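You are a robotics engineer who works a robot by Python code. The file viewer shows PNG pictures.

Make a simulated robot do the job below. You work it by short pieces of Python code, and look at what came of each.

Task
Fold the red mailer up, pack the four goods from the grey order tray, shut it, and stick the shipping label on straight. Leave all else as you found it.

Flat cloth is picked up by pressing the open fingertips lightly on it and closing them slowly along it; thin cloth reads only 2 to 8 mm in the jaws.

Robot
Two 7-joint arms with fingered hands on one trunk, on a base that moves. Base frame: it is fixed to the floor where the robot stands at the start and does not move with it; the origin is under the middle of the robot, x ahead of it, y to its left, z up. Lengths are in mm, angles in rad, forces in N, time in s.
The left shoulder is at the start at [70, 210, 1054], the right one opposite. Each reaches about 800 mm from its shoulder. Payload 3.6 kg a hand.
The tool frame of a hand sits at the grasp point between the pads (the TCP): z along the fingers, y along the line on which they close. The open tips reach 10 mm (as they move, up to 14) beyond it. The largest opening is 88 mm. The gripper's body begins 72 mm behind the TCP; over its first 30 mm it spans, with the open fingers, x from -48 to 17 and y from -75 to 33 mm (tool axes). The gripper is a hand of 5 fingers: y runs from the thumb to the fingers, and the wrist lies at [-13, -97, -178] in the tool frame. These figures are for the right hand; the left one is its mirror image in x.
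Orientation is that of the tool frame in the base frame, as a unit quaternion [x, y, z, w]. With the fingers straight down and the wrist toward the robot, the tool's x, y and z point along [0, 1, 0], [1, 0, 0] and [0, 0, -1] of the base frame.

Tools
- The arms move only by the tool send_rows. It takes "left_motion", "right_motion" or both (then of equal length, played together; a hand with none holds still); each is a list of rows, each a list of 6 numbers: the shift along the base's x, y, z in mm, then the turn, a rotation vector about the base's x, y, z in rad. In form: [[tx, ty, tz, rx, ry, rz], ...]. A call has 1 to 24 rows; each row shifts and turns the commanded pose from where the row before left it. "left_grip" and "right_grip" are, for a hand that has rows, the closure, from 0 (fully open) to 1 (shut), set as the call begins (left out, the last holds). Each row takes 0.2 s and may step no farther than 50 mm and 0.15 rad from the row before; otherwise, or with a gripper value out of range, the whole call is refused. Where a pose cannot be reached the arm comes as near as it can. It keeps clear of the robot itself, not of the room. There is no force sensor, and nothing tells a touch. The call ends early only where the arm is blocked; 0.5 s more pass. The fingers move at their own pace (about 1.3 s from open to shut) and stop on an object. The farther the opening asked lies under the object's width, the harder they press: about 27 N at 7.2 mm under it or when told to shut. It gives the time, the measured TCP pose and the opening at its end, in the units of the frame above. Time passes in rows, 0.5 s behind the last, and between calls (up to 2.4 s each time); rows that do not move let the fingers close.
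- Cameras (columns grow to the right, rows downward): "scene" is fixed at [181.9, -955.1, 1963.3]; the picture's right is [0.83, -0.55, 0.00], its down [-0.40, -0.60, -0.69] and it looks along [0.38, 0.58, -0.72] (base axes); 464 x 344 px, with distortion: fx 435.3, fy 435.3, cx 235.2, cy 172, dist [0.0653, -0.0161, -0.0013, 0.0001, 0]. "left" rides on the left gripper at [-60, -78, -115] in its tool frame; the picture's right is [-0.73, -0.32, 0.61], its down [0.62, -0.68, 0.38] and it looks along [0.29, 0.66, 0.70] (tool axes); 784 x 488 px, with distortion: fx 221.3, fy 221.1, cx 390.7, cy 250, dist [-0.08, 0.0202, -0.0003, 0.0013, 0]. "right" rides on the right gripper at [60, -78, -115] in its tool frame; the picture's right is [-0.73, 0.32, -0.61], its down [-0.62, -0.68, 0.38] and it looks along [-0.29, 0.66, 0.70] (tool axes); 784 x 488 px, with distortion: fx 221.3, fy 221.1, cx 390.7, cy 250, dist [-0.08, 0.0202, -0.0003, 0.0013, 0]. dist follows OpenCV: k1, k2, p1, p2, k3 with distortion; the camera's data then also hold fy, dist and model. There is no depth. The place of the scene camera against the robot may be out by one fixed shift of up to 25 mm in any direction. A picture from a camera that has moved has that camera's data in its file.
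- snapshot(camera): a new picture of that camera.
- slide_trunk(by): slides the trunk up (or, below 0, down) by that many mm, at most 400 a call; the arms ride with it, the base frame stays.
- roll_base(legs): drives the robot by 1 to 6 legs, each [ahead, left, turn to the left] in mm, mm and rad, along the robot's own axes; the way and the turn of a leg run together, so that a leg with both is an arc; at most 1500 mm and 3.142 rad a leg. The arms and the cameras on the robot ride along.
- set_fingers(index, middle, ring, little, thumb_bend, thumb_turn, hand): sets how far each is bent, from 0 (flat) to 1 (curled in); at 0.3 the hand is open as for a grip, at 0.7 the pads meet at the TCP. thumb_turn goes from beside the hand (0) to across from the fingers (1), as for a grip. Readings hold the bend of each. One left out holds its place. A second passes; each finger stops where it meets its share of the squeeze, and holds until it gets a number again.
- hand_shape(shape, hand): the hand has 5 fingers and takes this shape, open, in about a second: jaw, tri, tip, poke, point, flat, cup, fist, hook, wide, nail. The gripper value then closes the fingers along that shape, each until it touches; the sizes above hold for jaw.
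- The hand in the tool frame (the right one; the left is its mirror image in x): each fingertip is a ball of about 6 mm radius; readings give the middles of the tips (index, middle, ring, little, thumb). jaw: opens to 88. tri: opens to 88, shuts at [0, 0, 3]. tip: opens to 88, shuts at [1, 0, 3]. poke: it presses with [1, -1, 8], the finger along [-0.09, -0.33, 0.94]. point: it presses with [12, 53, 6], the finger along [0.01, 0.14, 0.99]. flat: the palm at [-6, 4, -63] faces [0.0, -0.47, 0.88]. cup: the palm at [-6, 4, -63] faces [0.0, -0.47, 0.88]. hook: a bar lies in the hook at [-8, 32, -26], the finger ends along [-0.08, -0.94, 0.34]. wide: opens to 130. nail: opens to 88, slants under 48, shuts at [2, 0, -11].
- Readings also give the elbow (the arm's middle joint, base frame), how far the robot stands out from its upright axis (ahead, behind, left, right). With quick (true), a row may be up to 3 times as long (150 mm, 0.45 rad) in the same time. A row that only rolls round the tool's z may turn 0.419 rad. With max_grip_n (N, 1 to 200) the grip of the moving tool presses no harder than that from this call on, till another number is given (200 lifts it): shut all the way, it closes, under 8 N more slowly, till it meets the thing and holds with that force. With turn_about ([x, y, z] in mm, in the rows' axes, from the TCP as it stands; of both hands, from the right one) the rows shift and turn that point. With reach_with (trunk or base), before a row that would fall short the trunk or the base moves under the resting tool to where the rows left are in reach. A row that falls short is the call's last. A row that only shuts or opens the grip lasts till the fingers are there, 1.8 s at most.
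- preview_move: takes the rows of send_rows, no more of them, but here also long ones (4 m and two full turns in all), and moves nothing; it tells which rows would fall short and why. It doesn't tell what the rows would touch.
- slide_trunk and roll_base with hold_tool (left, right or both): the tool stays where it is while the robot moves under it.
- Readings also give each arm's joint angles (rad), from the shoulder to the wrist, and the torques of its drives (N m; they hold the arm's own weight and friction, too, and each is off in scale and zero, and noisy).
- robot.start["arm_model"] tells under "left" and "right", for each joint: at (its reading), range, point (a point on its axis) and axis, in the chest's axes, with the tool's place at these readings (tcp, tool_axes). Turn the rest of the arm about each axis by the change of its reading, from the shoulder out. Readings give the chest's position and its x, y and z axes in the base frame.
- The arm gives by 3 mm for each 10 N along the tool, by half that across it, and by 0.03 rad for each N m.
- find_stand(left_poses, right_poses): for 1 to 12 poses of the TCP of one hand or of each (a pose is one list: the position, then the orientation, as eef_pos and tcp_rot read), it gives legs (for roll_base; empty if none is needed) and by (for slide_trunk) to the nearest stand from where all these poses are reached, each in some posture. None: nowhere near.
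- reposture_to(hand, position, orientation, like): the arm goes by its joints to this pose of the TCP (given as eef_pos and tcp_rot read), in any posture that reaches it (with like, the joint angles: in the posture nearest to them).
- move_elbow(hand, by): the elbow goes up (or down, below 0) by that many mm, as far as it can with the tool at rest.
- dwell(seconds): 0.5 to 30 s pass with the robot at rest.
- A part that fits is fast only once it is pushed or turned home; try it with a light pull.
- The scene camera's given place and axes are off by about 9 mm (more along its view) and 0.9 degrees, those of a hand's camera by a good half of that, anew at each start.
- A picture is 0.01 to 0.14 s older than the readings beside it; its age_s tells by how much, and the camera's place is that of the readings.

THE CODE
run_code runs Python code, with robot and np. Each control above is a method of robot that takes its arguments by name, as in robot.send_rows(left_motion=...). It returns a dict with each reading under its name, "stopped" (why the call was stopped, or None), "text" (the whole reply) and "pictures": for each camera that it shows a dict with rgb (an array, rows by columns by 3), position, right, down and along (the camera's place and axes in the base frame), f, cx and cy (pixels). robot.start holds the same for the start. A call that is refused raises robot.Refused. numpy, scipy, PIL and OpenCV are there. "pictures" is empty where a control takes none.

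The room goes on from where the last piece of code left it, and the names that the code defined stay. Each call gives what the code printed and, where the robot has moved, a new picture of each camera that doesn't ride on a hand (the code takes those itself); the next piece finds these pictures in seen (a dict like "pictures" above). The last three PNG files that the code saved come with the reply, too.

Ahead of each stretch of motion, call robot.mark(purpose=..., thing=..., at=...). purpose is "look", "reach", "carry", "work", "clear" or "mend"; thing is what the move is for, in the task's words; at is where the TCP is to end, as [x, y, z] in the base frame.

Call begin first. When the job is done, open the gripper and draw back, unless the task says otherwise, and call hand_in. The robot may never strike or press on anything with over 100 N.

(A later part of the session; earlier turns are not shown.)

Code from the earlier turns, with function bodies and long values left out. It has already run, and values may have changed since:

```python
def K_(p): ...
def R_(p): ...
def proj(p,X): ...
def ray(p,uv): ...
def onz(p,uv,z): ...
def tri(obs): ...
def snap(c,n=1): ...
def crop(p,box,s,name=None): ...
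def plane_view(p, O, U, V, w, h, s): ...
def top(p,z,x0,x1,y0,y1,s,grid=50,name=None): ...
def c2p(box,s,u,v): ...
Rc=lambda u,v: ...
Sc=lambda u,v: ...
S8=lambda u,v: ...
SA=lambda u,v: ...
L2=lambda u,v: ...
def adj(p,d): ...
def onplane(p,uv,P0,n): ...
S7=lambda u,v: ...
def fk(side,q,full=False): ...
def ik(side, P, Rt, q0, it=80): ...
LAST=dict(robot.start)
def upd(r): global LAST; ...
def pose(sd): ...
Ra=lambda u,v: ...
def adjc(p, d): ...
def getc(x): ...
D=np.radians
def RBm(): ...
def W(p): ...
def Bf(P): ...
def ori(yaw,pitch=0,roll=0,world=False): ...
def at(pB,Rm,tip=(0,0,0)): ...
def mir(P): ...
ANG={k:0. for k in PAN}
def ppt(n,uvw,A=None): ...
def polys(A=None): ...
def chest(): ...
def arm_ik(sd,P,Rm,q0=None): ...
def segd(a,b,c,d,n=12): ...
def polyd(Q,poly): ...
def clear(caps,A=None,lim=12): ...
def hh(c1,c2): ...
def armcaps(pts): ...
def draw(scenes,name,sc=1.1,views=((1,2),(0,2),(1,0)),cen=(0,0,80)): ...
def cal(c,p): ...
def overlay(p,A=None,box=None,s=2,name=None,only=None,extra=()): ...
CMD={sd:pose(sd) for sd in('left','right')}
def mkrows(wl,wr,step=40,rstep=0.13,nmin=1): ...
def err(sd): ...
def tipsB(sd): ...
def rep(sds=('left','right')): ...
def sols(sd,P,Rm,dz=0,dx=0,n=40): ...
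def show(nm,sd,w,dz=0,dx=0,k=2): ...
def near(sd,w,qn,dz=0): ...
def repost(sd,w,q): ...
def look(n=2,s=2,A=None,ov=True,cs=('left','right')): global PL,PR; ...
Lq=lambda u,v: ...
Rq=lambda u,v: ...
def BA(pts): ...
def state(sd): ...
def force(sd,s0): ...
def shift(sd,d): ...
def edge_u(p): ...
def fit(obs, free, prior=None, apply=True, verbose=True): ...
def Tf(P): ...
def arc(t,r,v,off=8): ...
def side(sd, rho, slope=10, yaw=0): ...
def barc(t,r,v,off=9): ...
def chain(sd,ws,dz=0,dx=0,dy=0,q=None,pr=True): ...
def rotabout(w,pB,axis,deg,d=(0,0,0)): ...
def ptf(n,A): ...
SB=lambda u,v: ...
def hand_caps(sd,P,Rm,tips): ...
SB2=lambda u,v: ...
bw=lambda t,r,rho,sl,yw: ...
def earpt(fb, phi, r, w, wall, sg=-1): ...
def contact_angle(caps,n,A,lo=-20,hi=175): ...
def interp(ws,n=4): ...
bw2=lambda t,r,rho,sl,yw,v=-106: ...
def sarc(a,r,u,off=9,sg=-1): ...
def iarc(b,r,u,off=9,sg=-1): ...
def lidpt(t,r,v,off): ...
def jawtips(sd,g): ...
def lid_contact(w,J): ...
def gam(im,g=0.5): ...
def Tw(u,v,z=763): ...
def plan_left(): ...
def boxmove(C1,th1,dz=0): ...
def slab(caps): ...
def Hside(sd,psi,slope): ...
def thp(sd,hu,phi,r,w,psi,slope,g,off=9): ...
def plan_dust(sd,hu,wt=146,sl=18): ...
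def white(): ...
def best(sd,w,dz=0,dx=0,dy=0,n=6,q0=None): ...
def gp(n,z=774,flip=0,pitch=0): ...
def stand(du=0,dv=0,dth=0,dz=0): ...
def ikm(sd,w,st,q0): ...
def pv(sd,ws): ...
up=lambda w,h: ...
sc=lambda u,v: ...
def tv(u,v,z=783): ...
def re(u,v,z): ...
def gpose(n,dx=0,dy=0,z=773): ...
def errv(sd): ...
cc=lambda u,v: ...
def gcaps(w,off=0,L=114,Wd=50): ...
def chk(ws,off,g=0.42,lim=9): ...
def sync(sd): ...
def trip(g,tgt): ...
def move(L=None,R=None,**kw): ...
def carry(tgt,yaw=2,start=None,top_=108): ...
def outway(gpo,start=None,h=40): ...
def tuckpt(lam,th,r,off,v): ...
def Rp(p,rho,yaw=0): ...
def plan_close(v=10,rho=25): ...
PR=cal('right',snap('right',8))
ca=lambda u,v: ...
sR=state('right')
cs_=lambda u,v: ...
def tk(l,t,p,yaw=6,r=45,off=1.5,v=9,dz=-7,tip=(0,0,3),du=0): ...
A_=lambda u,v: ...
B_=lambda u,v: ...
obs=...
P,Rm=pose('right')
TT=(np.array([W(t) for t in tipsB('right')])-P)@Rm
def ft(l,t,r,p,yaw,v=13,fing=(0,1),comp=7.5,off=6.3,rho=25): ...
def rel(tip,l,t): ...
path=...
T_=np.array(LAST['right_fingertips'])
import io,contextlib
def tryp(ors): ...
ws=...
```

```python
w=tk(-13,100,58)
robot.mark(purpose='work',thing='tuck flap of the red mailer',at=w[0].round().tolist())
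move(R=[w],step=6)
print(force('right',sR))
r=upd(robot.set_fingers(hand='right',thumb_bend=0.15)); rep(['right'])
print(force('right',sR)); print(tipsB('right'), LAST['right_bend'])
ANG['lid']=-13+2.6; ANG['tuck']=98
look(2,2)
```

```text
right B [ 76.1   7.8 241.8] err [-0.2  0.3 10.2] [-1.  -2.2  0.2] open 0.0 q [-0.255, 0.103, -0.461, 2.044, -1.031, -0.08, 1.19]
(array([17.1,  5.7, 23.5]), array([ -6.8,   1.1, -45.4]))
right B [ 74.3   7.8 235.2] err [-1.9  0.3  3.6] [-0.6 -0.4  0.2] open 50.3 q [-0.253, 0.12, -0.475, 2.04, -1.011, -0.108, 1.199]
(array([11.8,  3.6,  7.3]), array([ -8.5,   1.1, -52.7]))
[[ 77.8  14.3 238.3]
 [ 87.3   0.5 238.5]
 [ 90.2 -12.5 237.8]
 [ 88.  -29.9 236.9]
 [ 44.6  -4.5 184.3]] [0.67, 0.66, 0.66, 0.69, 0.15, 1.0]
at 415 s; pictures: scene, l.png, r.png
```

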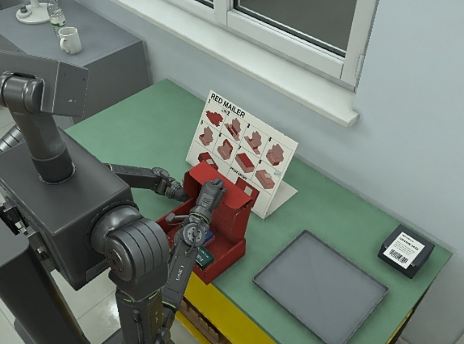

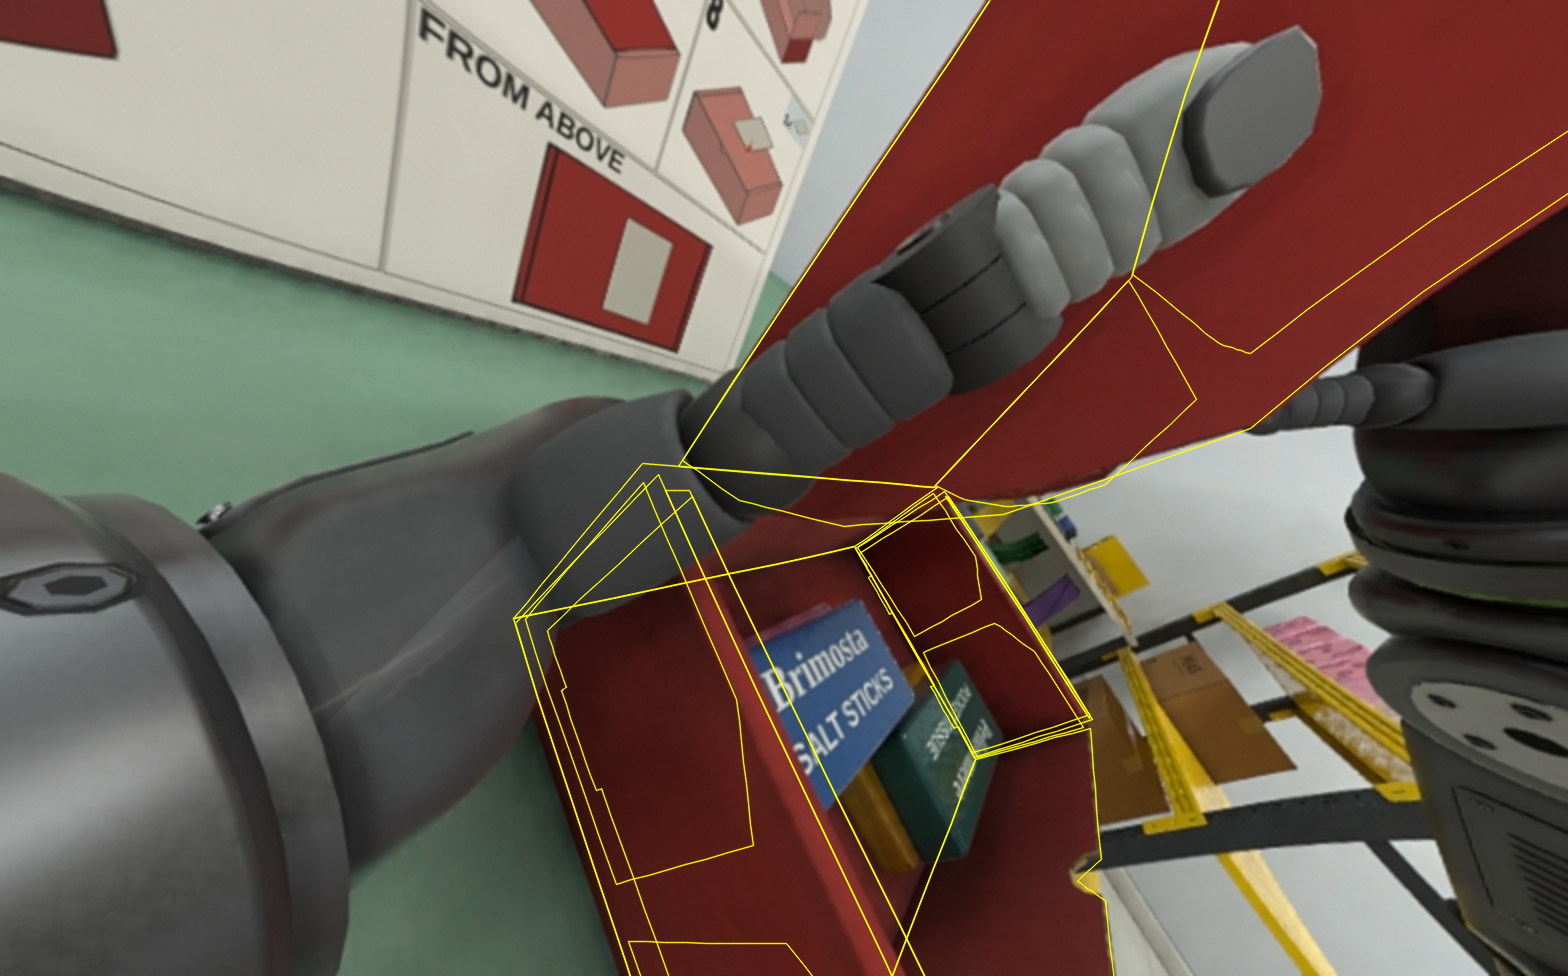

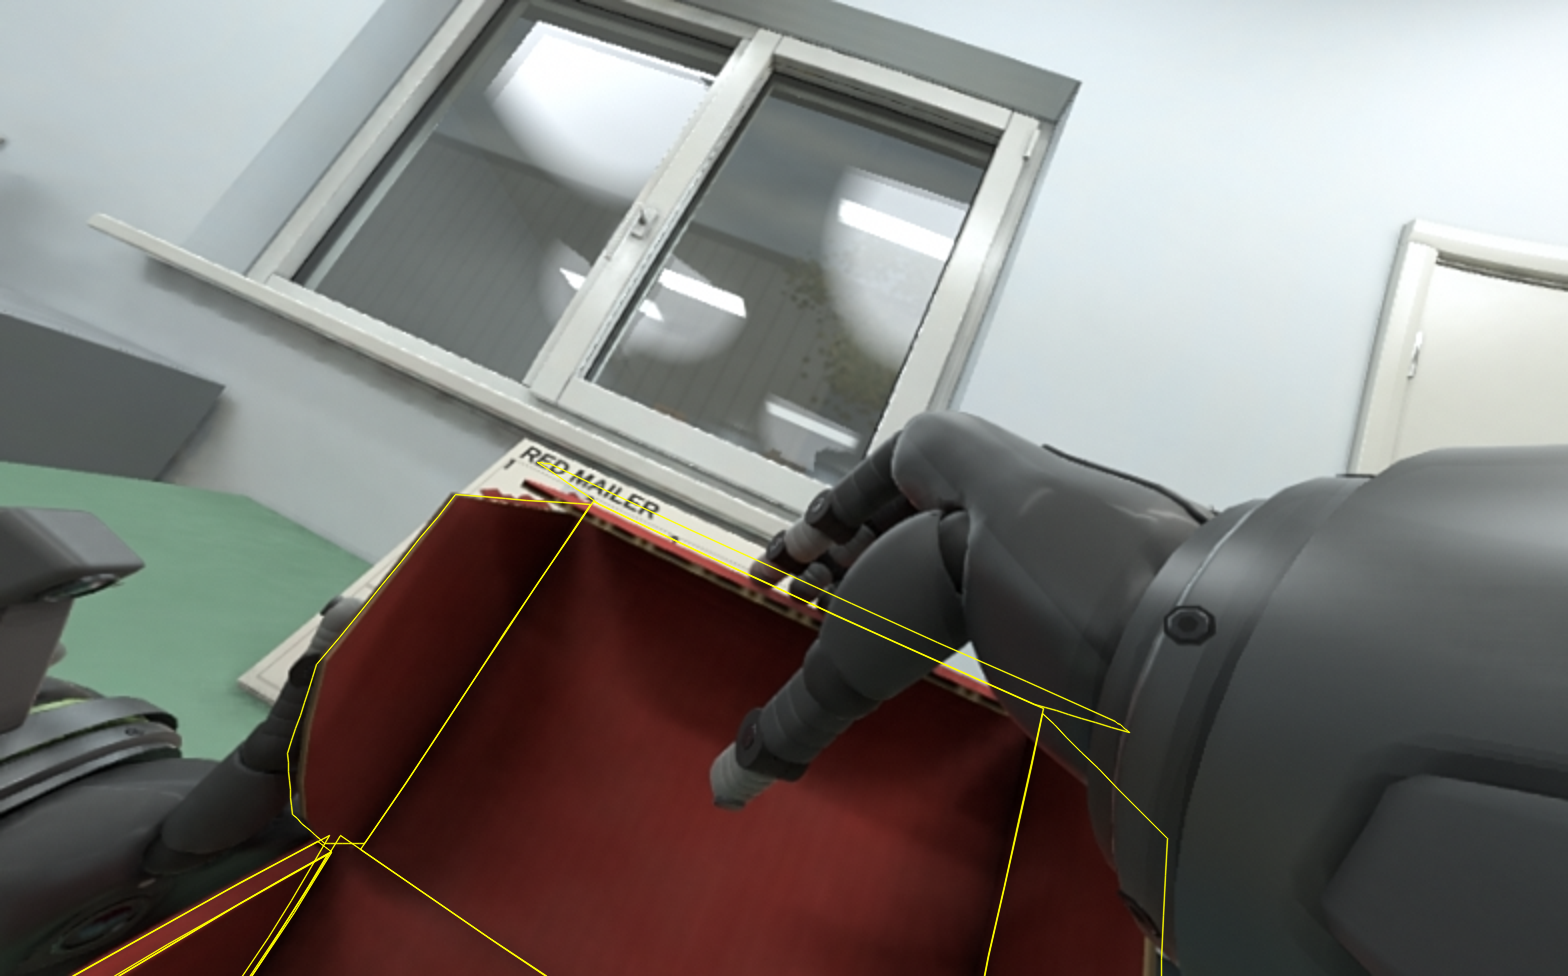

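```python
a=crop(PR,(200,200,400,330),6,'a.png')
for th in (104,108,112):
    ANG['tuck']=th; print(th,((proj(PR,W(ppt('tuck',(378,110))))[0]-[200,200]+.5)*6).round(),((proj(PR,W(ppt('tuck',(391,96))))[0]-[200,200]+.5)*6).round(),((proj(PR,W(ppt('tuck',(391,-40))))[0]-[200,200]+.5)*6).round())
```

```text
104 [387. 229.] [414. 248.] [1575.  794.]
108 [372. 258.] [394. 287.] [1556.  841.]
112 [359. 287.] [377. 327.] [1535.  888.]
at 415 s; pictures: a.png
```

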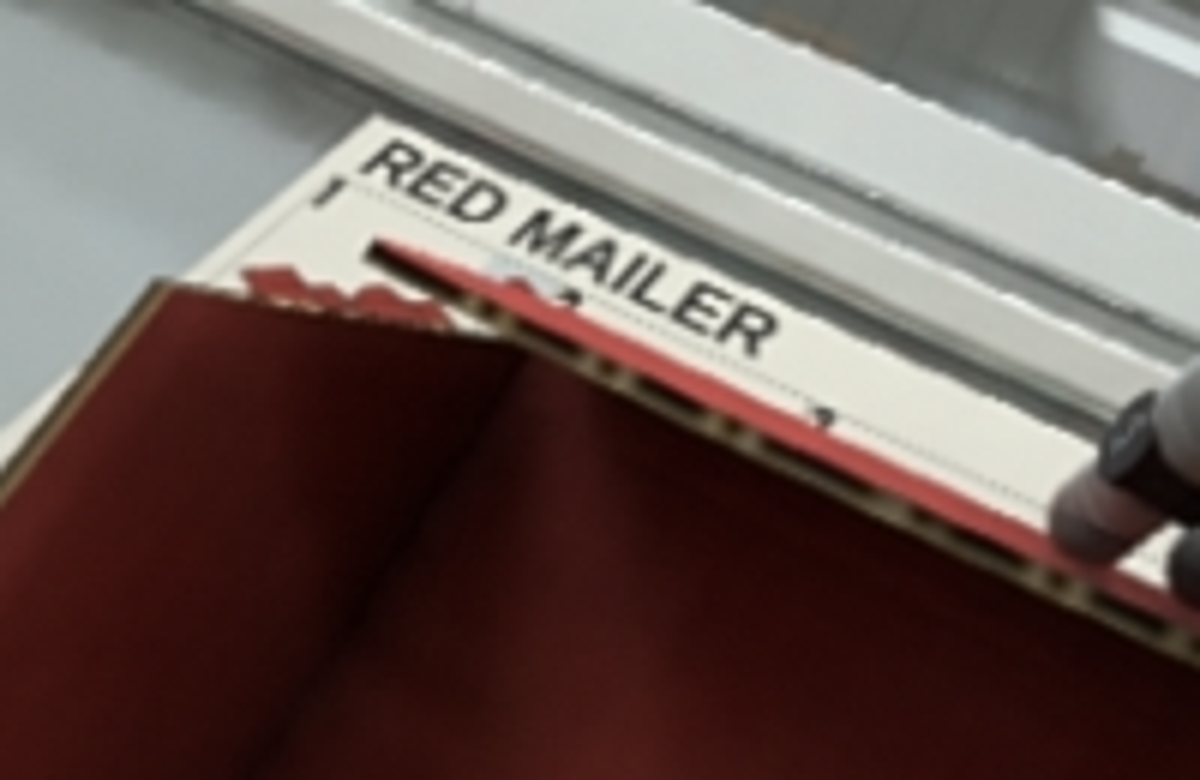

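```python
ANG['tuck']=107.5
print([rel(t,-13,107.5).round(1).tolist() for t in tipsB('right')[:4]])
T_=np.array(LAST['right_fingertips'])
path1=[(-3,105,45,57,6),(8,103,44,56,6),(20,102,43,55,8)]
ws=[ft(l,t,r,p,y,v=14,fing=(0,1,2,3),comp=4,off=5.5) for l,t,r,p,y in path1]
print(Bf(CMD['right'][0]).round(1), Bf(ft(-13,107.5,46,58,6,v=14,fing=(0,1,2,3),comp=4,off=5.5)[0]).round(1))
for (l,t,r,p,y),w in zip(path1,ws):
    print(l,Bf(w[0]).round(0),[rel(Bf(w[0]+w[1]@q),l,t).round(0).tolist() for q in T_[:4]])
```

```text
[[44.9, 8.6, 14.3], [35.4, 8.0, 0.5], [32.6, 7.1, -12.5], [34.9, 6.4, -29.9]]
[ 76.2   7.5 231.6] [ 73.6   7.6 230.7]
-3 [ 47.   8. 230.] [[45.0, 6.0, 14.0], [36.0, 4.0, 0.0], [33.0, 2.0, -13.0], [36.0, 2.0, -30.0]]
8 [ 17.   8. 224.] [[44.0, 7.0, 14.0], [35.0, 3.0, 0.0], [33.0, 2.0, -13.0], [35.0, 1.0, -30.0]]
20 [-13.   7. 210.] [[43.0, 10.0, 14.0], [35.0, 4.0, 1.0], [33.0, 2.0, -12.0], [34.0, 2.0, -30.0]]
at 415 s; pictures: none, as the robot has not moved
```

```python
ws=[ft(l,t,r,p,y,v=14,fing=(0,1,2,3),comp=4,off=7) for l,t,r,p,y in path1]
robot.mark(purpose='work',thing='lid of the red mailer',at=ws[-1][0].round().tolist())
move(R=ws,step=10)
print(force('right',sR)); print(tipsB('right'), LAST['right_bend'])
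ANG['lid']=20+2.6; ANG['tuck']=102
look(2,2)
```

```text
right B [-14.4   8.4 215.4] err [-0.5  1.   4. ] [-0.5 -0.6  0. ] open 49.1 q [-0.59, 0.033, -0.429, 2.166, -1.084, 0.072, 1.114]
(array([19.8,  7.6,  4.1]), array([-97.1,   2.4, -72.9]))
[[-11.9  15.3 217. ]
 [ -2.3   1.  217.2]
 [  5.8 -10.8 219.3]
 [ -0.9 -28.4 215.6]
 [-46.2  -5.2 166.1]] [0.69, 0.66, 0.62, 0.7, 0.13, 1.0]
at 418 s; pictures: scene, l.png, r.png
```

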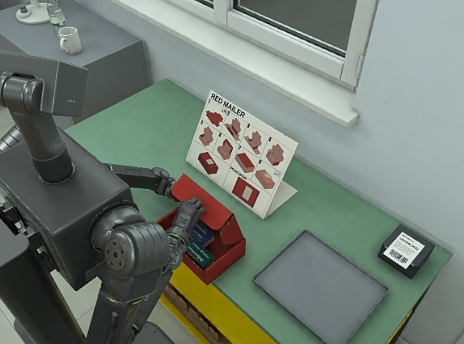

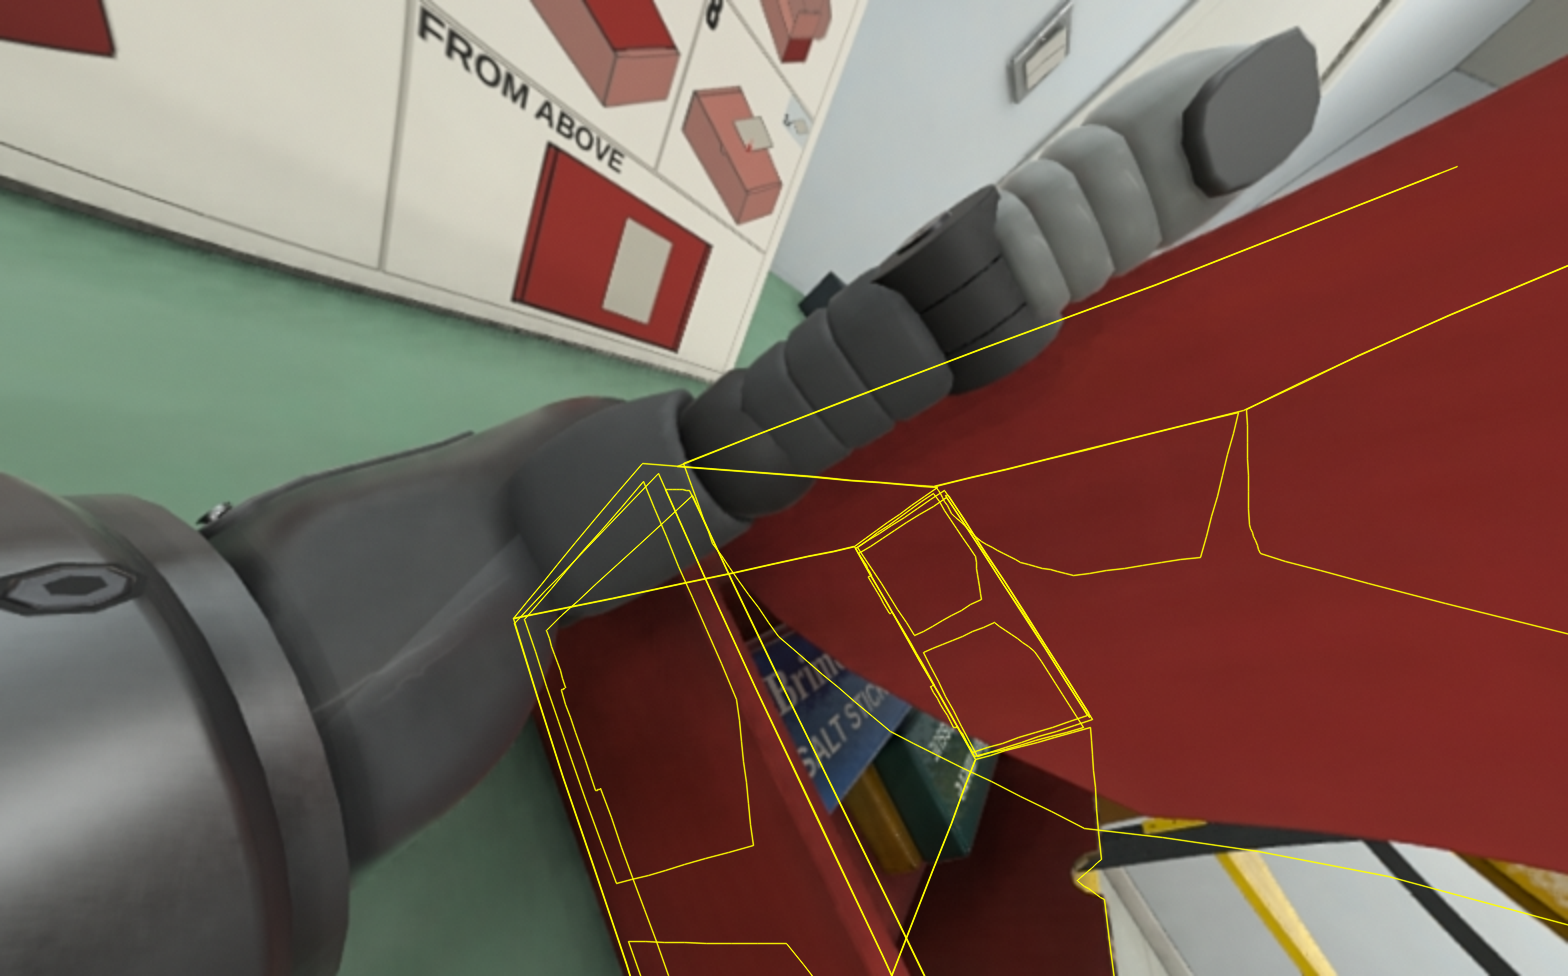

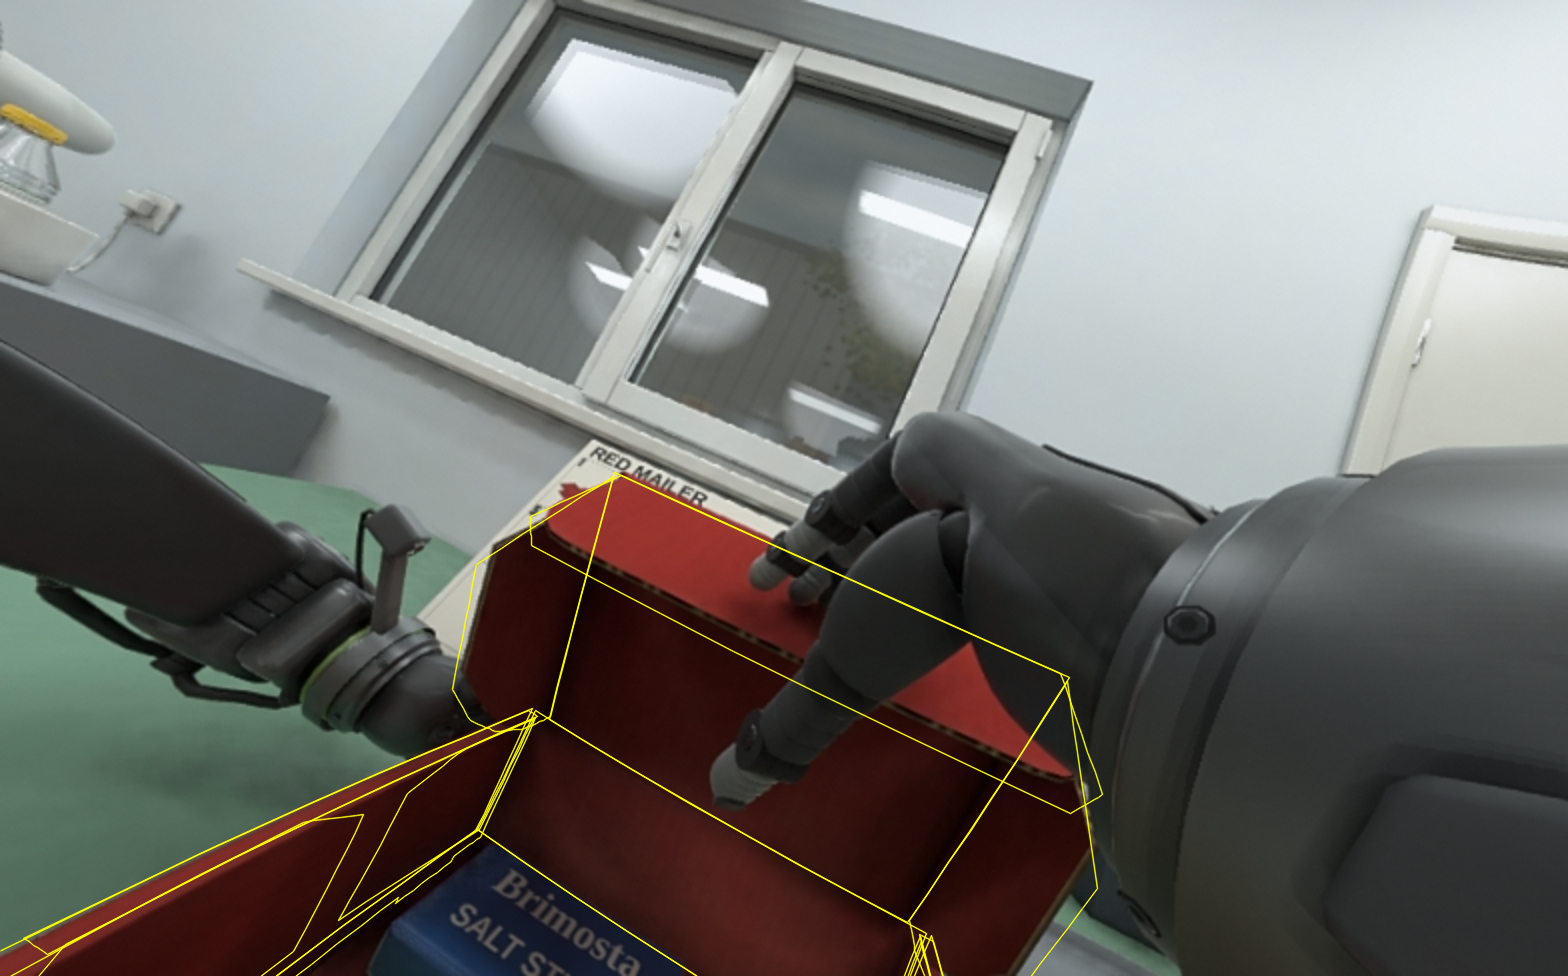

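```python
crop(gam(PR,0.7) if False else PR,(210,220,390,390),6,'a.png'); crop(PR,(430,310,580,488),6,'b.png')
SS=cal('scene',snap('scene',4)); crop(SS,(150,160,270,295),8,'s.png')
```

```text
at 418 s; pictures: a.png, b.png, s.png
```

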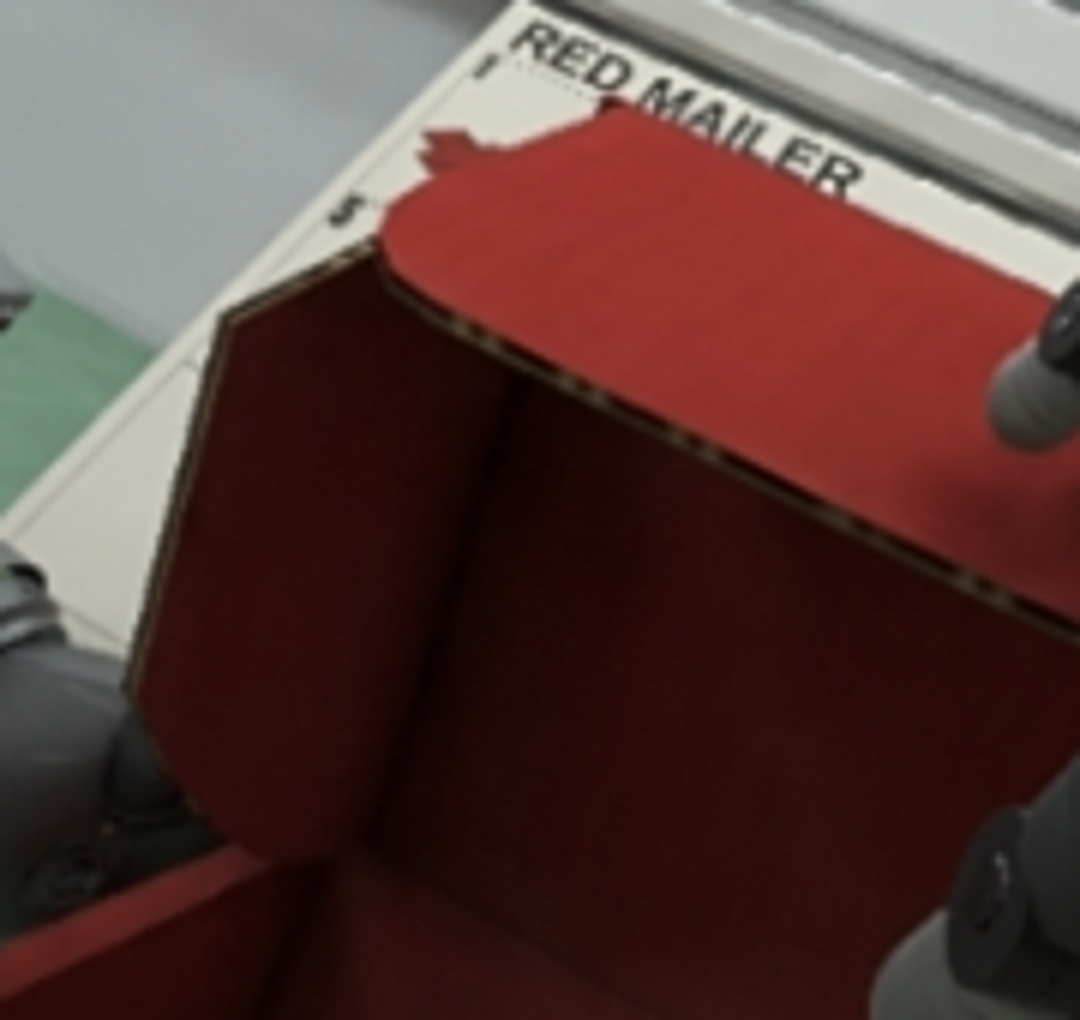

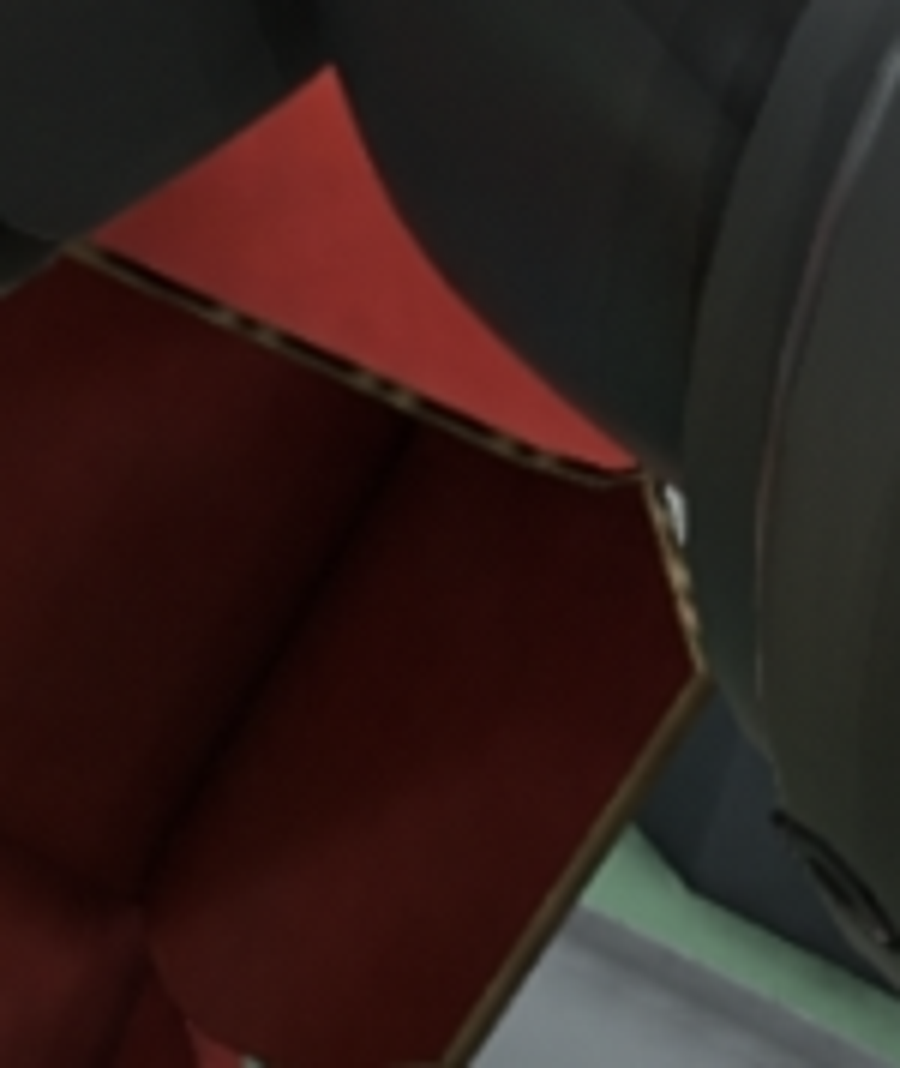

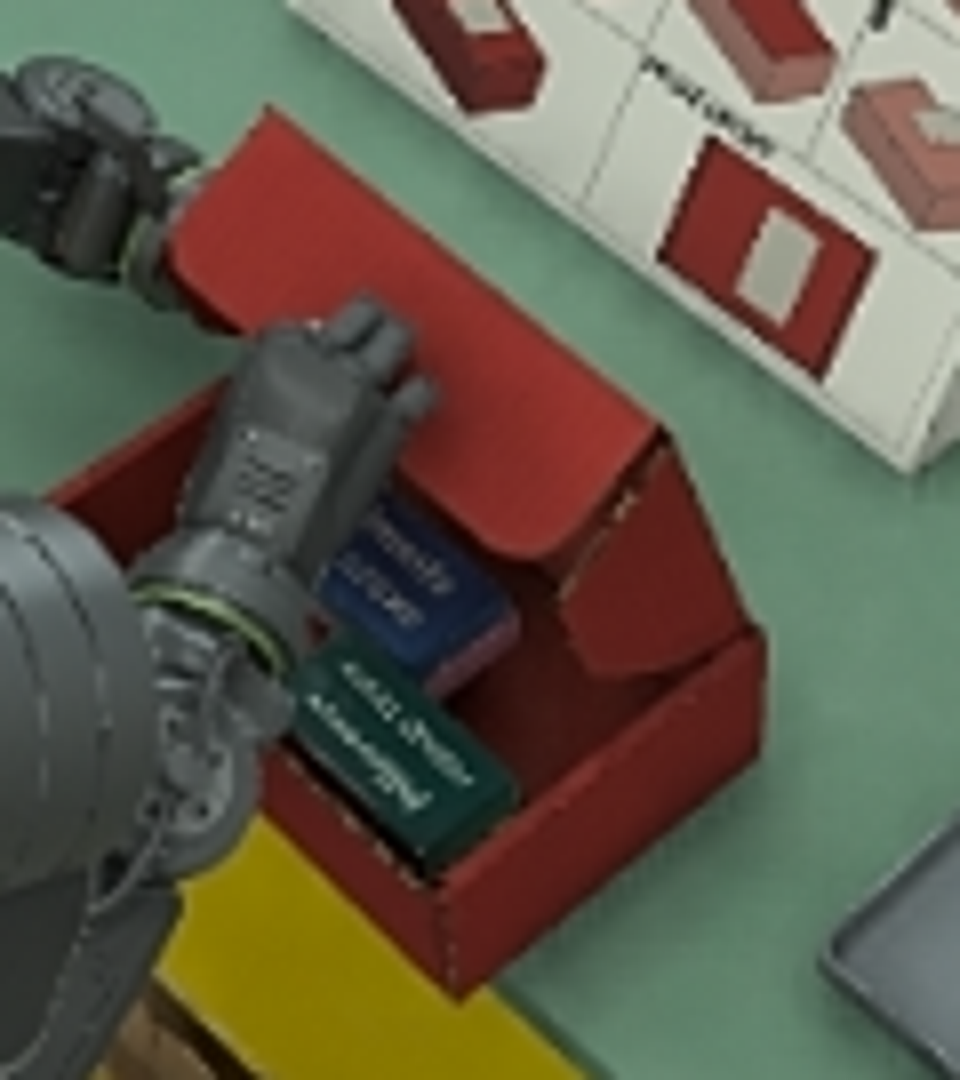

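```python
A_=lambda u,v:c2p((210,220,390,390),6,u,v); B_=lambda u,v:c2p((430,310,580,488),6,u,v); S_=lambda u,v:c2p((150,160,270,295),8,u,v)
obs=[(PR,A_(610,103),'tuck',(321,110)),(PR,A_(222,320),'duL',(288,183)),(PR,A_(127,690),'duL',(228,184)),(PR,A_(420,305),'tuck',(391,96)),(PR,B_(708,675),'duR',(288,-183)),(PR,B_(560,470),'tuck',(391,-96))]
fit(obs,['lid','tuck','duL','duR'],apply=True)
fit(obs,['lid','tuck','duL','duR','x','y','th'],apply=False)
lam=ANG['lid']-2.6
print([rel(t,lam,ANG['tuck']).round(1).tolist() for t in tipsB('right')[:4]])
overlay(PR,s=2,name='r.png');
```

```text
{'lid': 17.8, 'tuck': 108.1, 'duL': 84.5, 'duR': 88.8} res [6.2 3.  0.7 1.4 0.1 4.1]
{'lid': 19.3, 'tuck': 105.2, 'duL': 82.7, 'duR': 84.3, 'x': 538.7, 'y': -171.9, 'th': 11.4} res [4.8 0.2 0.5 0.6 0.  0.2]
[[55.4, 18.7, 15.3], [47.3, 13.6, 1.0], [39.4, 11.0, -10.8], [47.0, 11.5, -28.4]]
at 418 s; pictures: r.png
```

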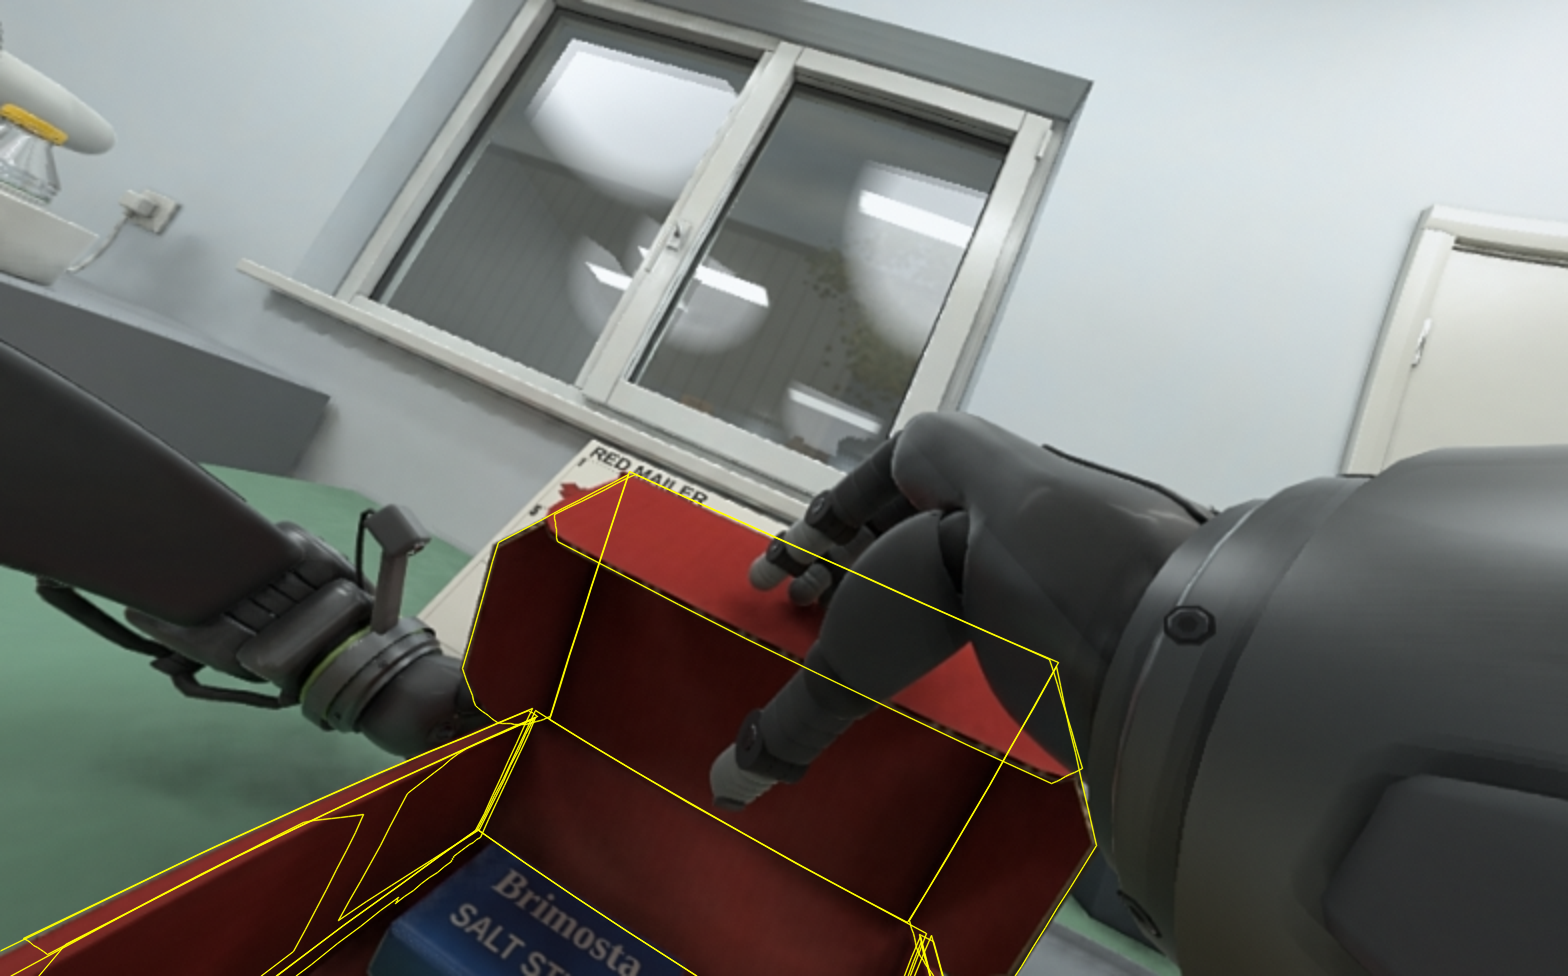

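```python
def ft2(l,t,r,p,yaw,v=-11.5,comp=4,off=7.3,k=2,rho=25):
    return at(tuckpt(l,t,r,off-comp,v),Rp(p,rho,yaw),np.array(LAST['right_fingertips'][k]))
print(Bf(CMD['right'][0]).round(1),Bf(ft2(16.5,103.5,36,55,8)[0]).round(1))
path2=[(27,103,35.5,54,9),(38,103,35,53,11),(50,103,34,51,13)]
ws=[ft2(*a) for a in path2]
T_=np.array(LAST['right_fingertips'])
for (l,t,r,p,y),w in zip(path2,ws):
    print(l,Bf(w[0]).round(0),[rel(Bf(w[0]+w[1]@q),l,t).round(0).tolist() for q in T_[:4]],Bf(w[0]+w[1]@T_[4]).round())
print(pv('right',ws)[:60])
```

```text
[-13.9   7.4 211.4] [-11.7   7.8 212.2]
27 [-36.   7. 196.] [[50.0, 14.0, 14.0], [43.0, 7.0, 0.0], [36.0, 3.0, -11.0], [43.0, 5.0, -29.0]] [-69.  -6. 148.]
38 [-58.   7. 175.] [[48.0, 17.0, 14.0], [42.0, 9.0, -0.0], [35.0, 3.0, -11.0], [41.0, 6.0, -29.0]] [-91.  -8. 127.]
50 [-77.   6. 149.] [[44.0, 21.0, 13.0], [39.0, 11.0, -0.0], [34.0, 3.0, -11.0], [39.0, 7.0, -30.0]] [-111.  -11.  102.]
every row is in reach
right fingertips at the last pose, as
at 418 s; pictures: scene
```

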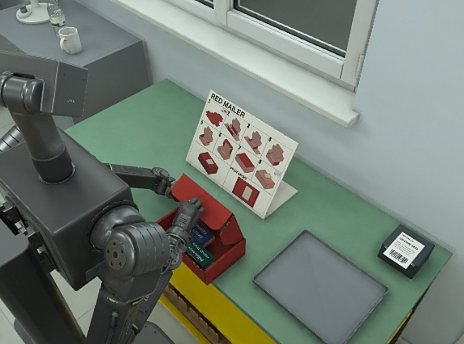

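```python
robot.mark(purpose='work',thing='lid of the red mailer',at=ws[1][0].round().tolist())
move(R=ws[:2],step=10)
print(tipsB('right'), LAST['right_bend']); rep(['left'])
ANG['lid']=38+2.6; ANG['tuck']=103; ANG['duL']=88; ANG['duR']=89
look(2,2)
```

```text
right B [-59.4   5.1 174.9] err [-1.4 -1.6 -0.4] [-0.  -0.4 -0. ] open 49.1 q [-0.742, -0.021, -0.349, 2.108, -0.969, 0.283, 0.96]
[[-57.2  12.2 176.4]
 [-45.2  -1.6 176.2]
 [-42.  -13.5 174.1]
 [-44.1 -31.  174.5]
 [-92.3 -10.1 126.8]] [0.69, 0.66, 0.67, 0.7, 0.12, 1.0]
left B [56.  71.5 59.4] err [ 0.4 -0.7 -0.3] [0.4 0.2 0.2] open 126.0 q [0.426, 0.436, -0.866, 0.887, 2.426, -1.047, -0.485]
at 420 s; pictures: scene, l.png, r.png
```

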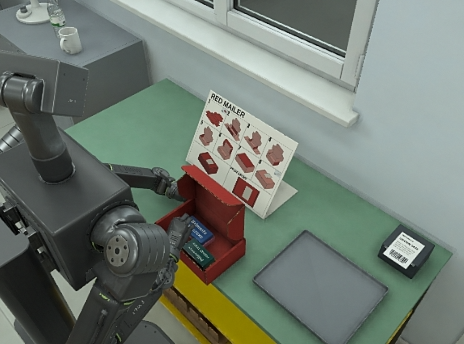

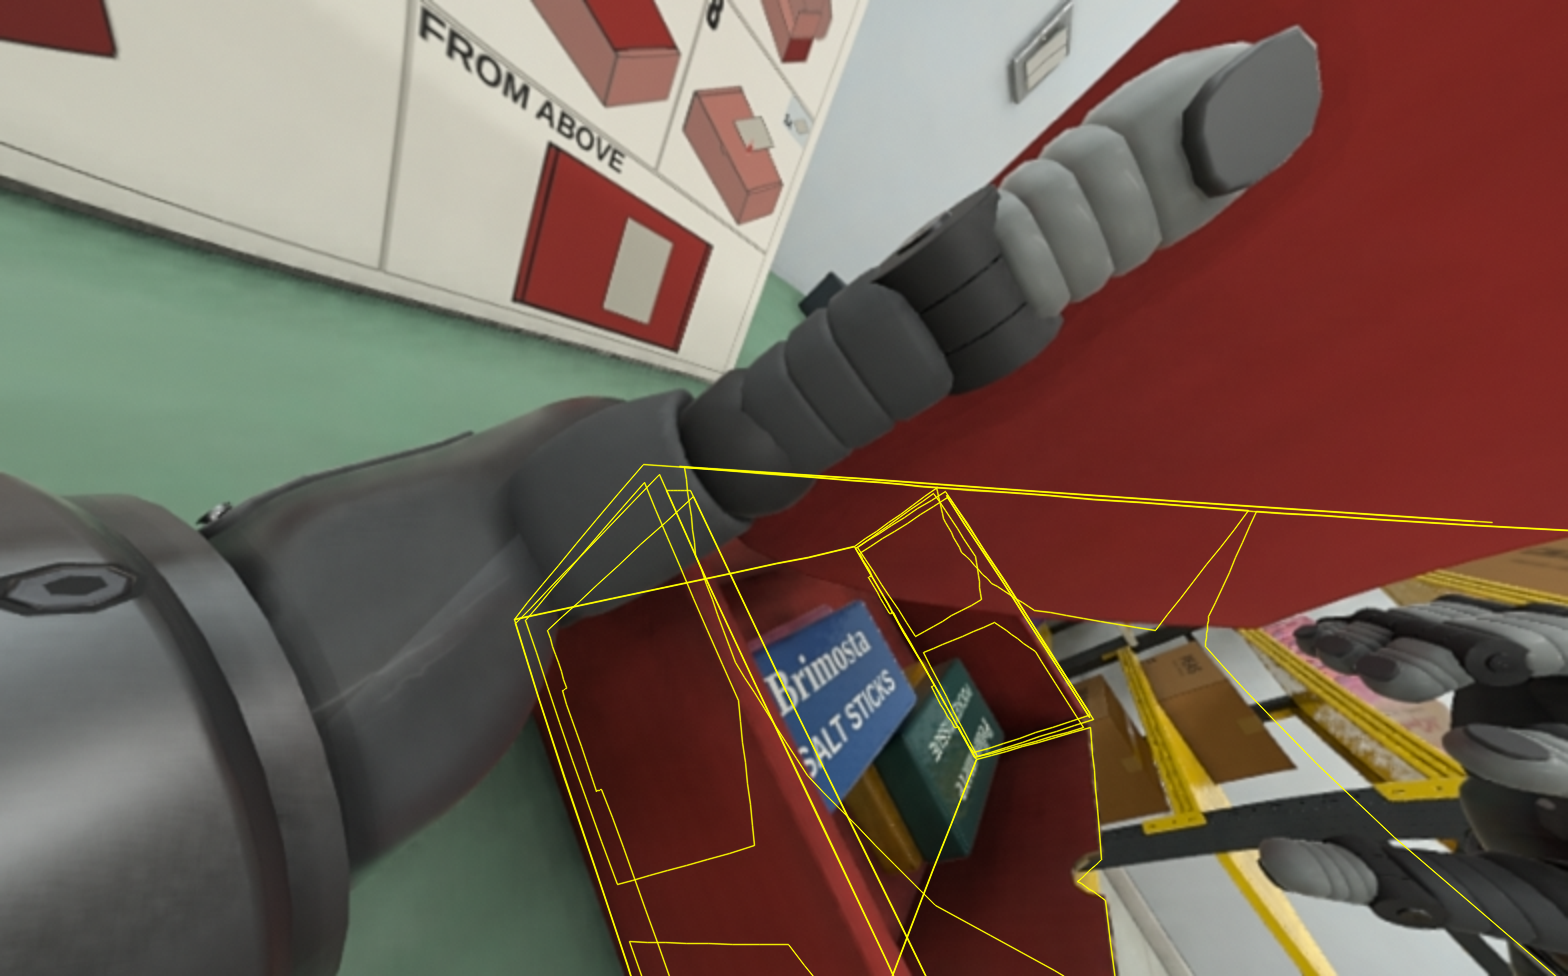

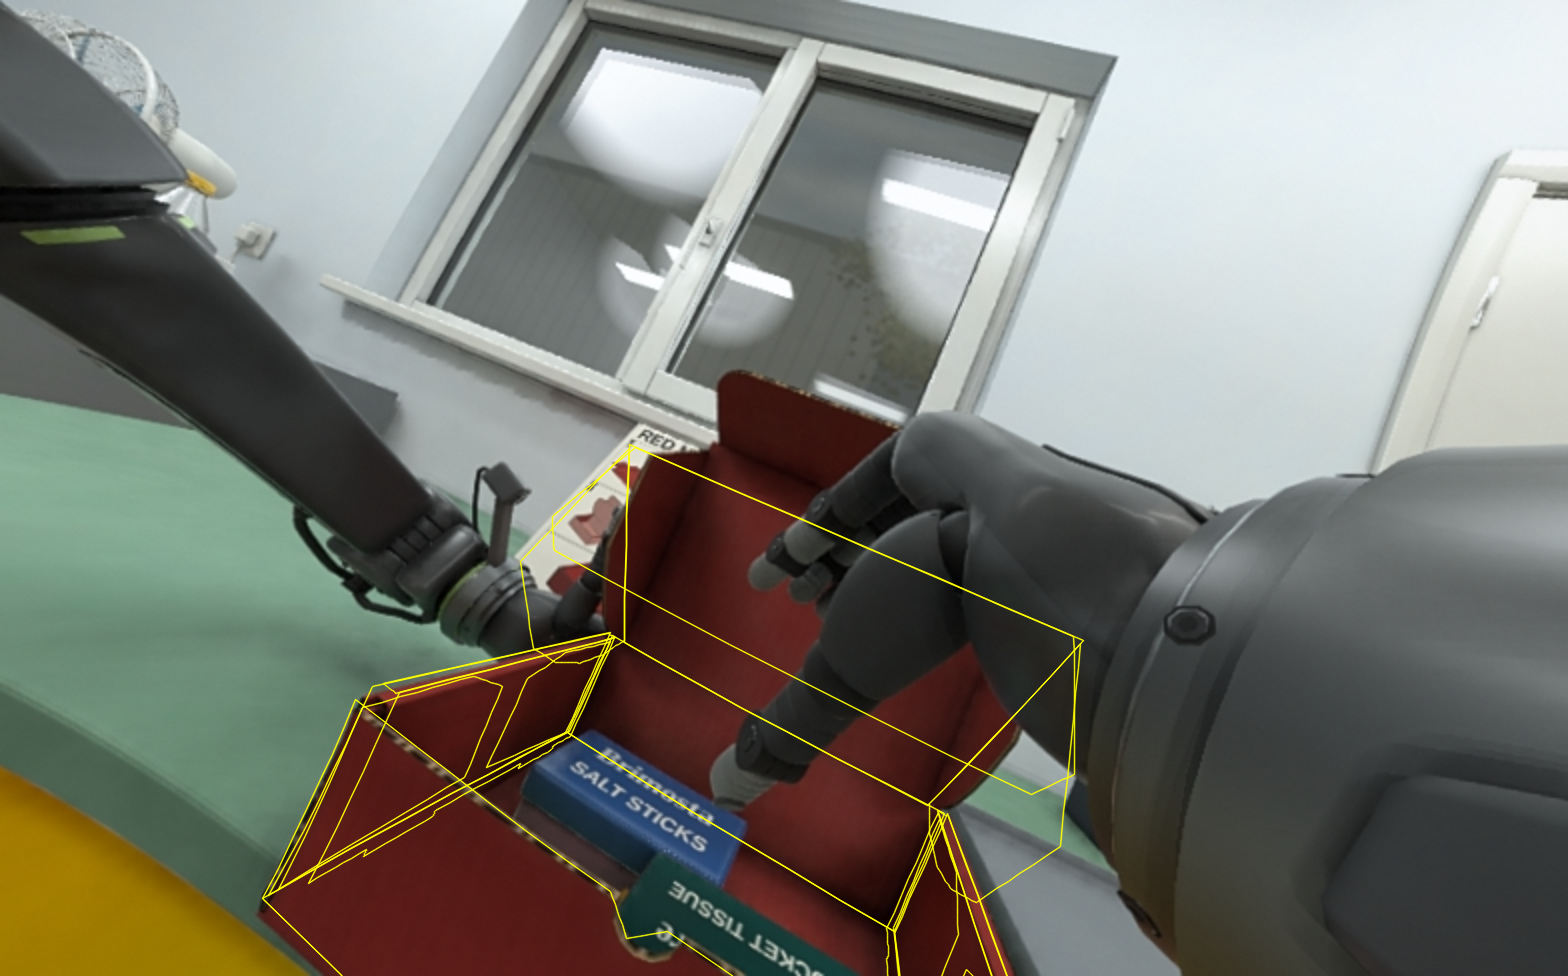

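```python
crop(PR,(270,170,430,370),6,'a.png'); crop(PR,(420,300,560,488),6,'b.png')
SS=cal('scene',snap('scene',4)); crop(SS,(150,150,270,295),8,'s.png')
```

```text
at 420 s; pictures: a.png, b.png, s.png
```

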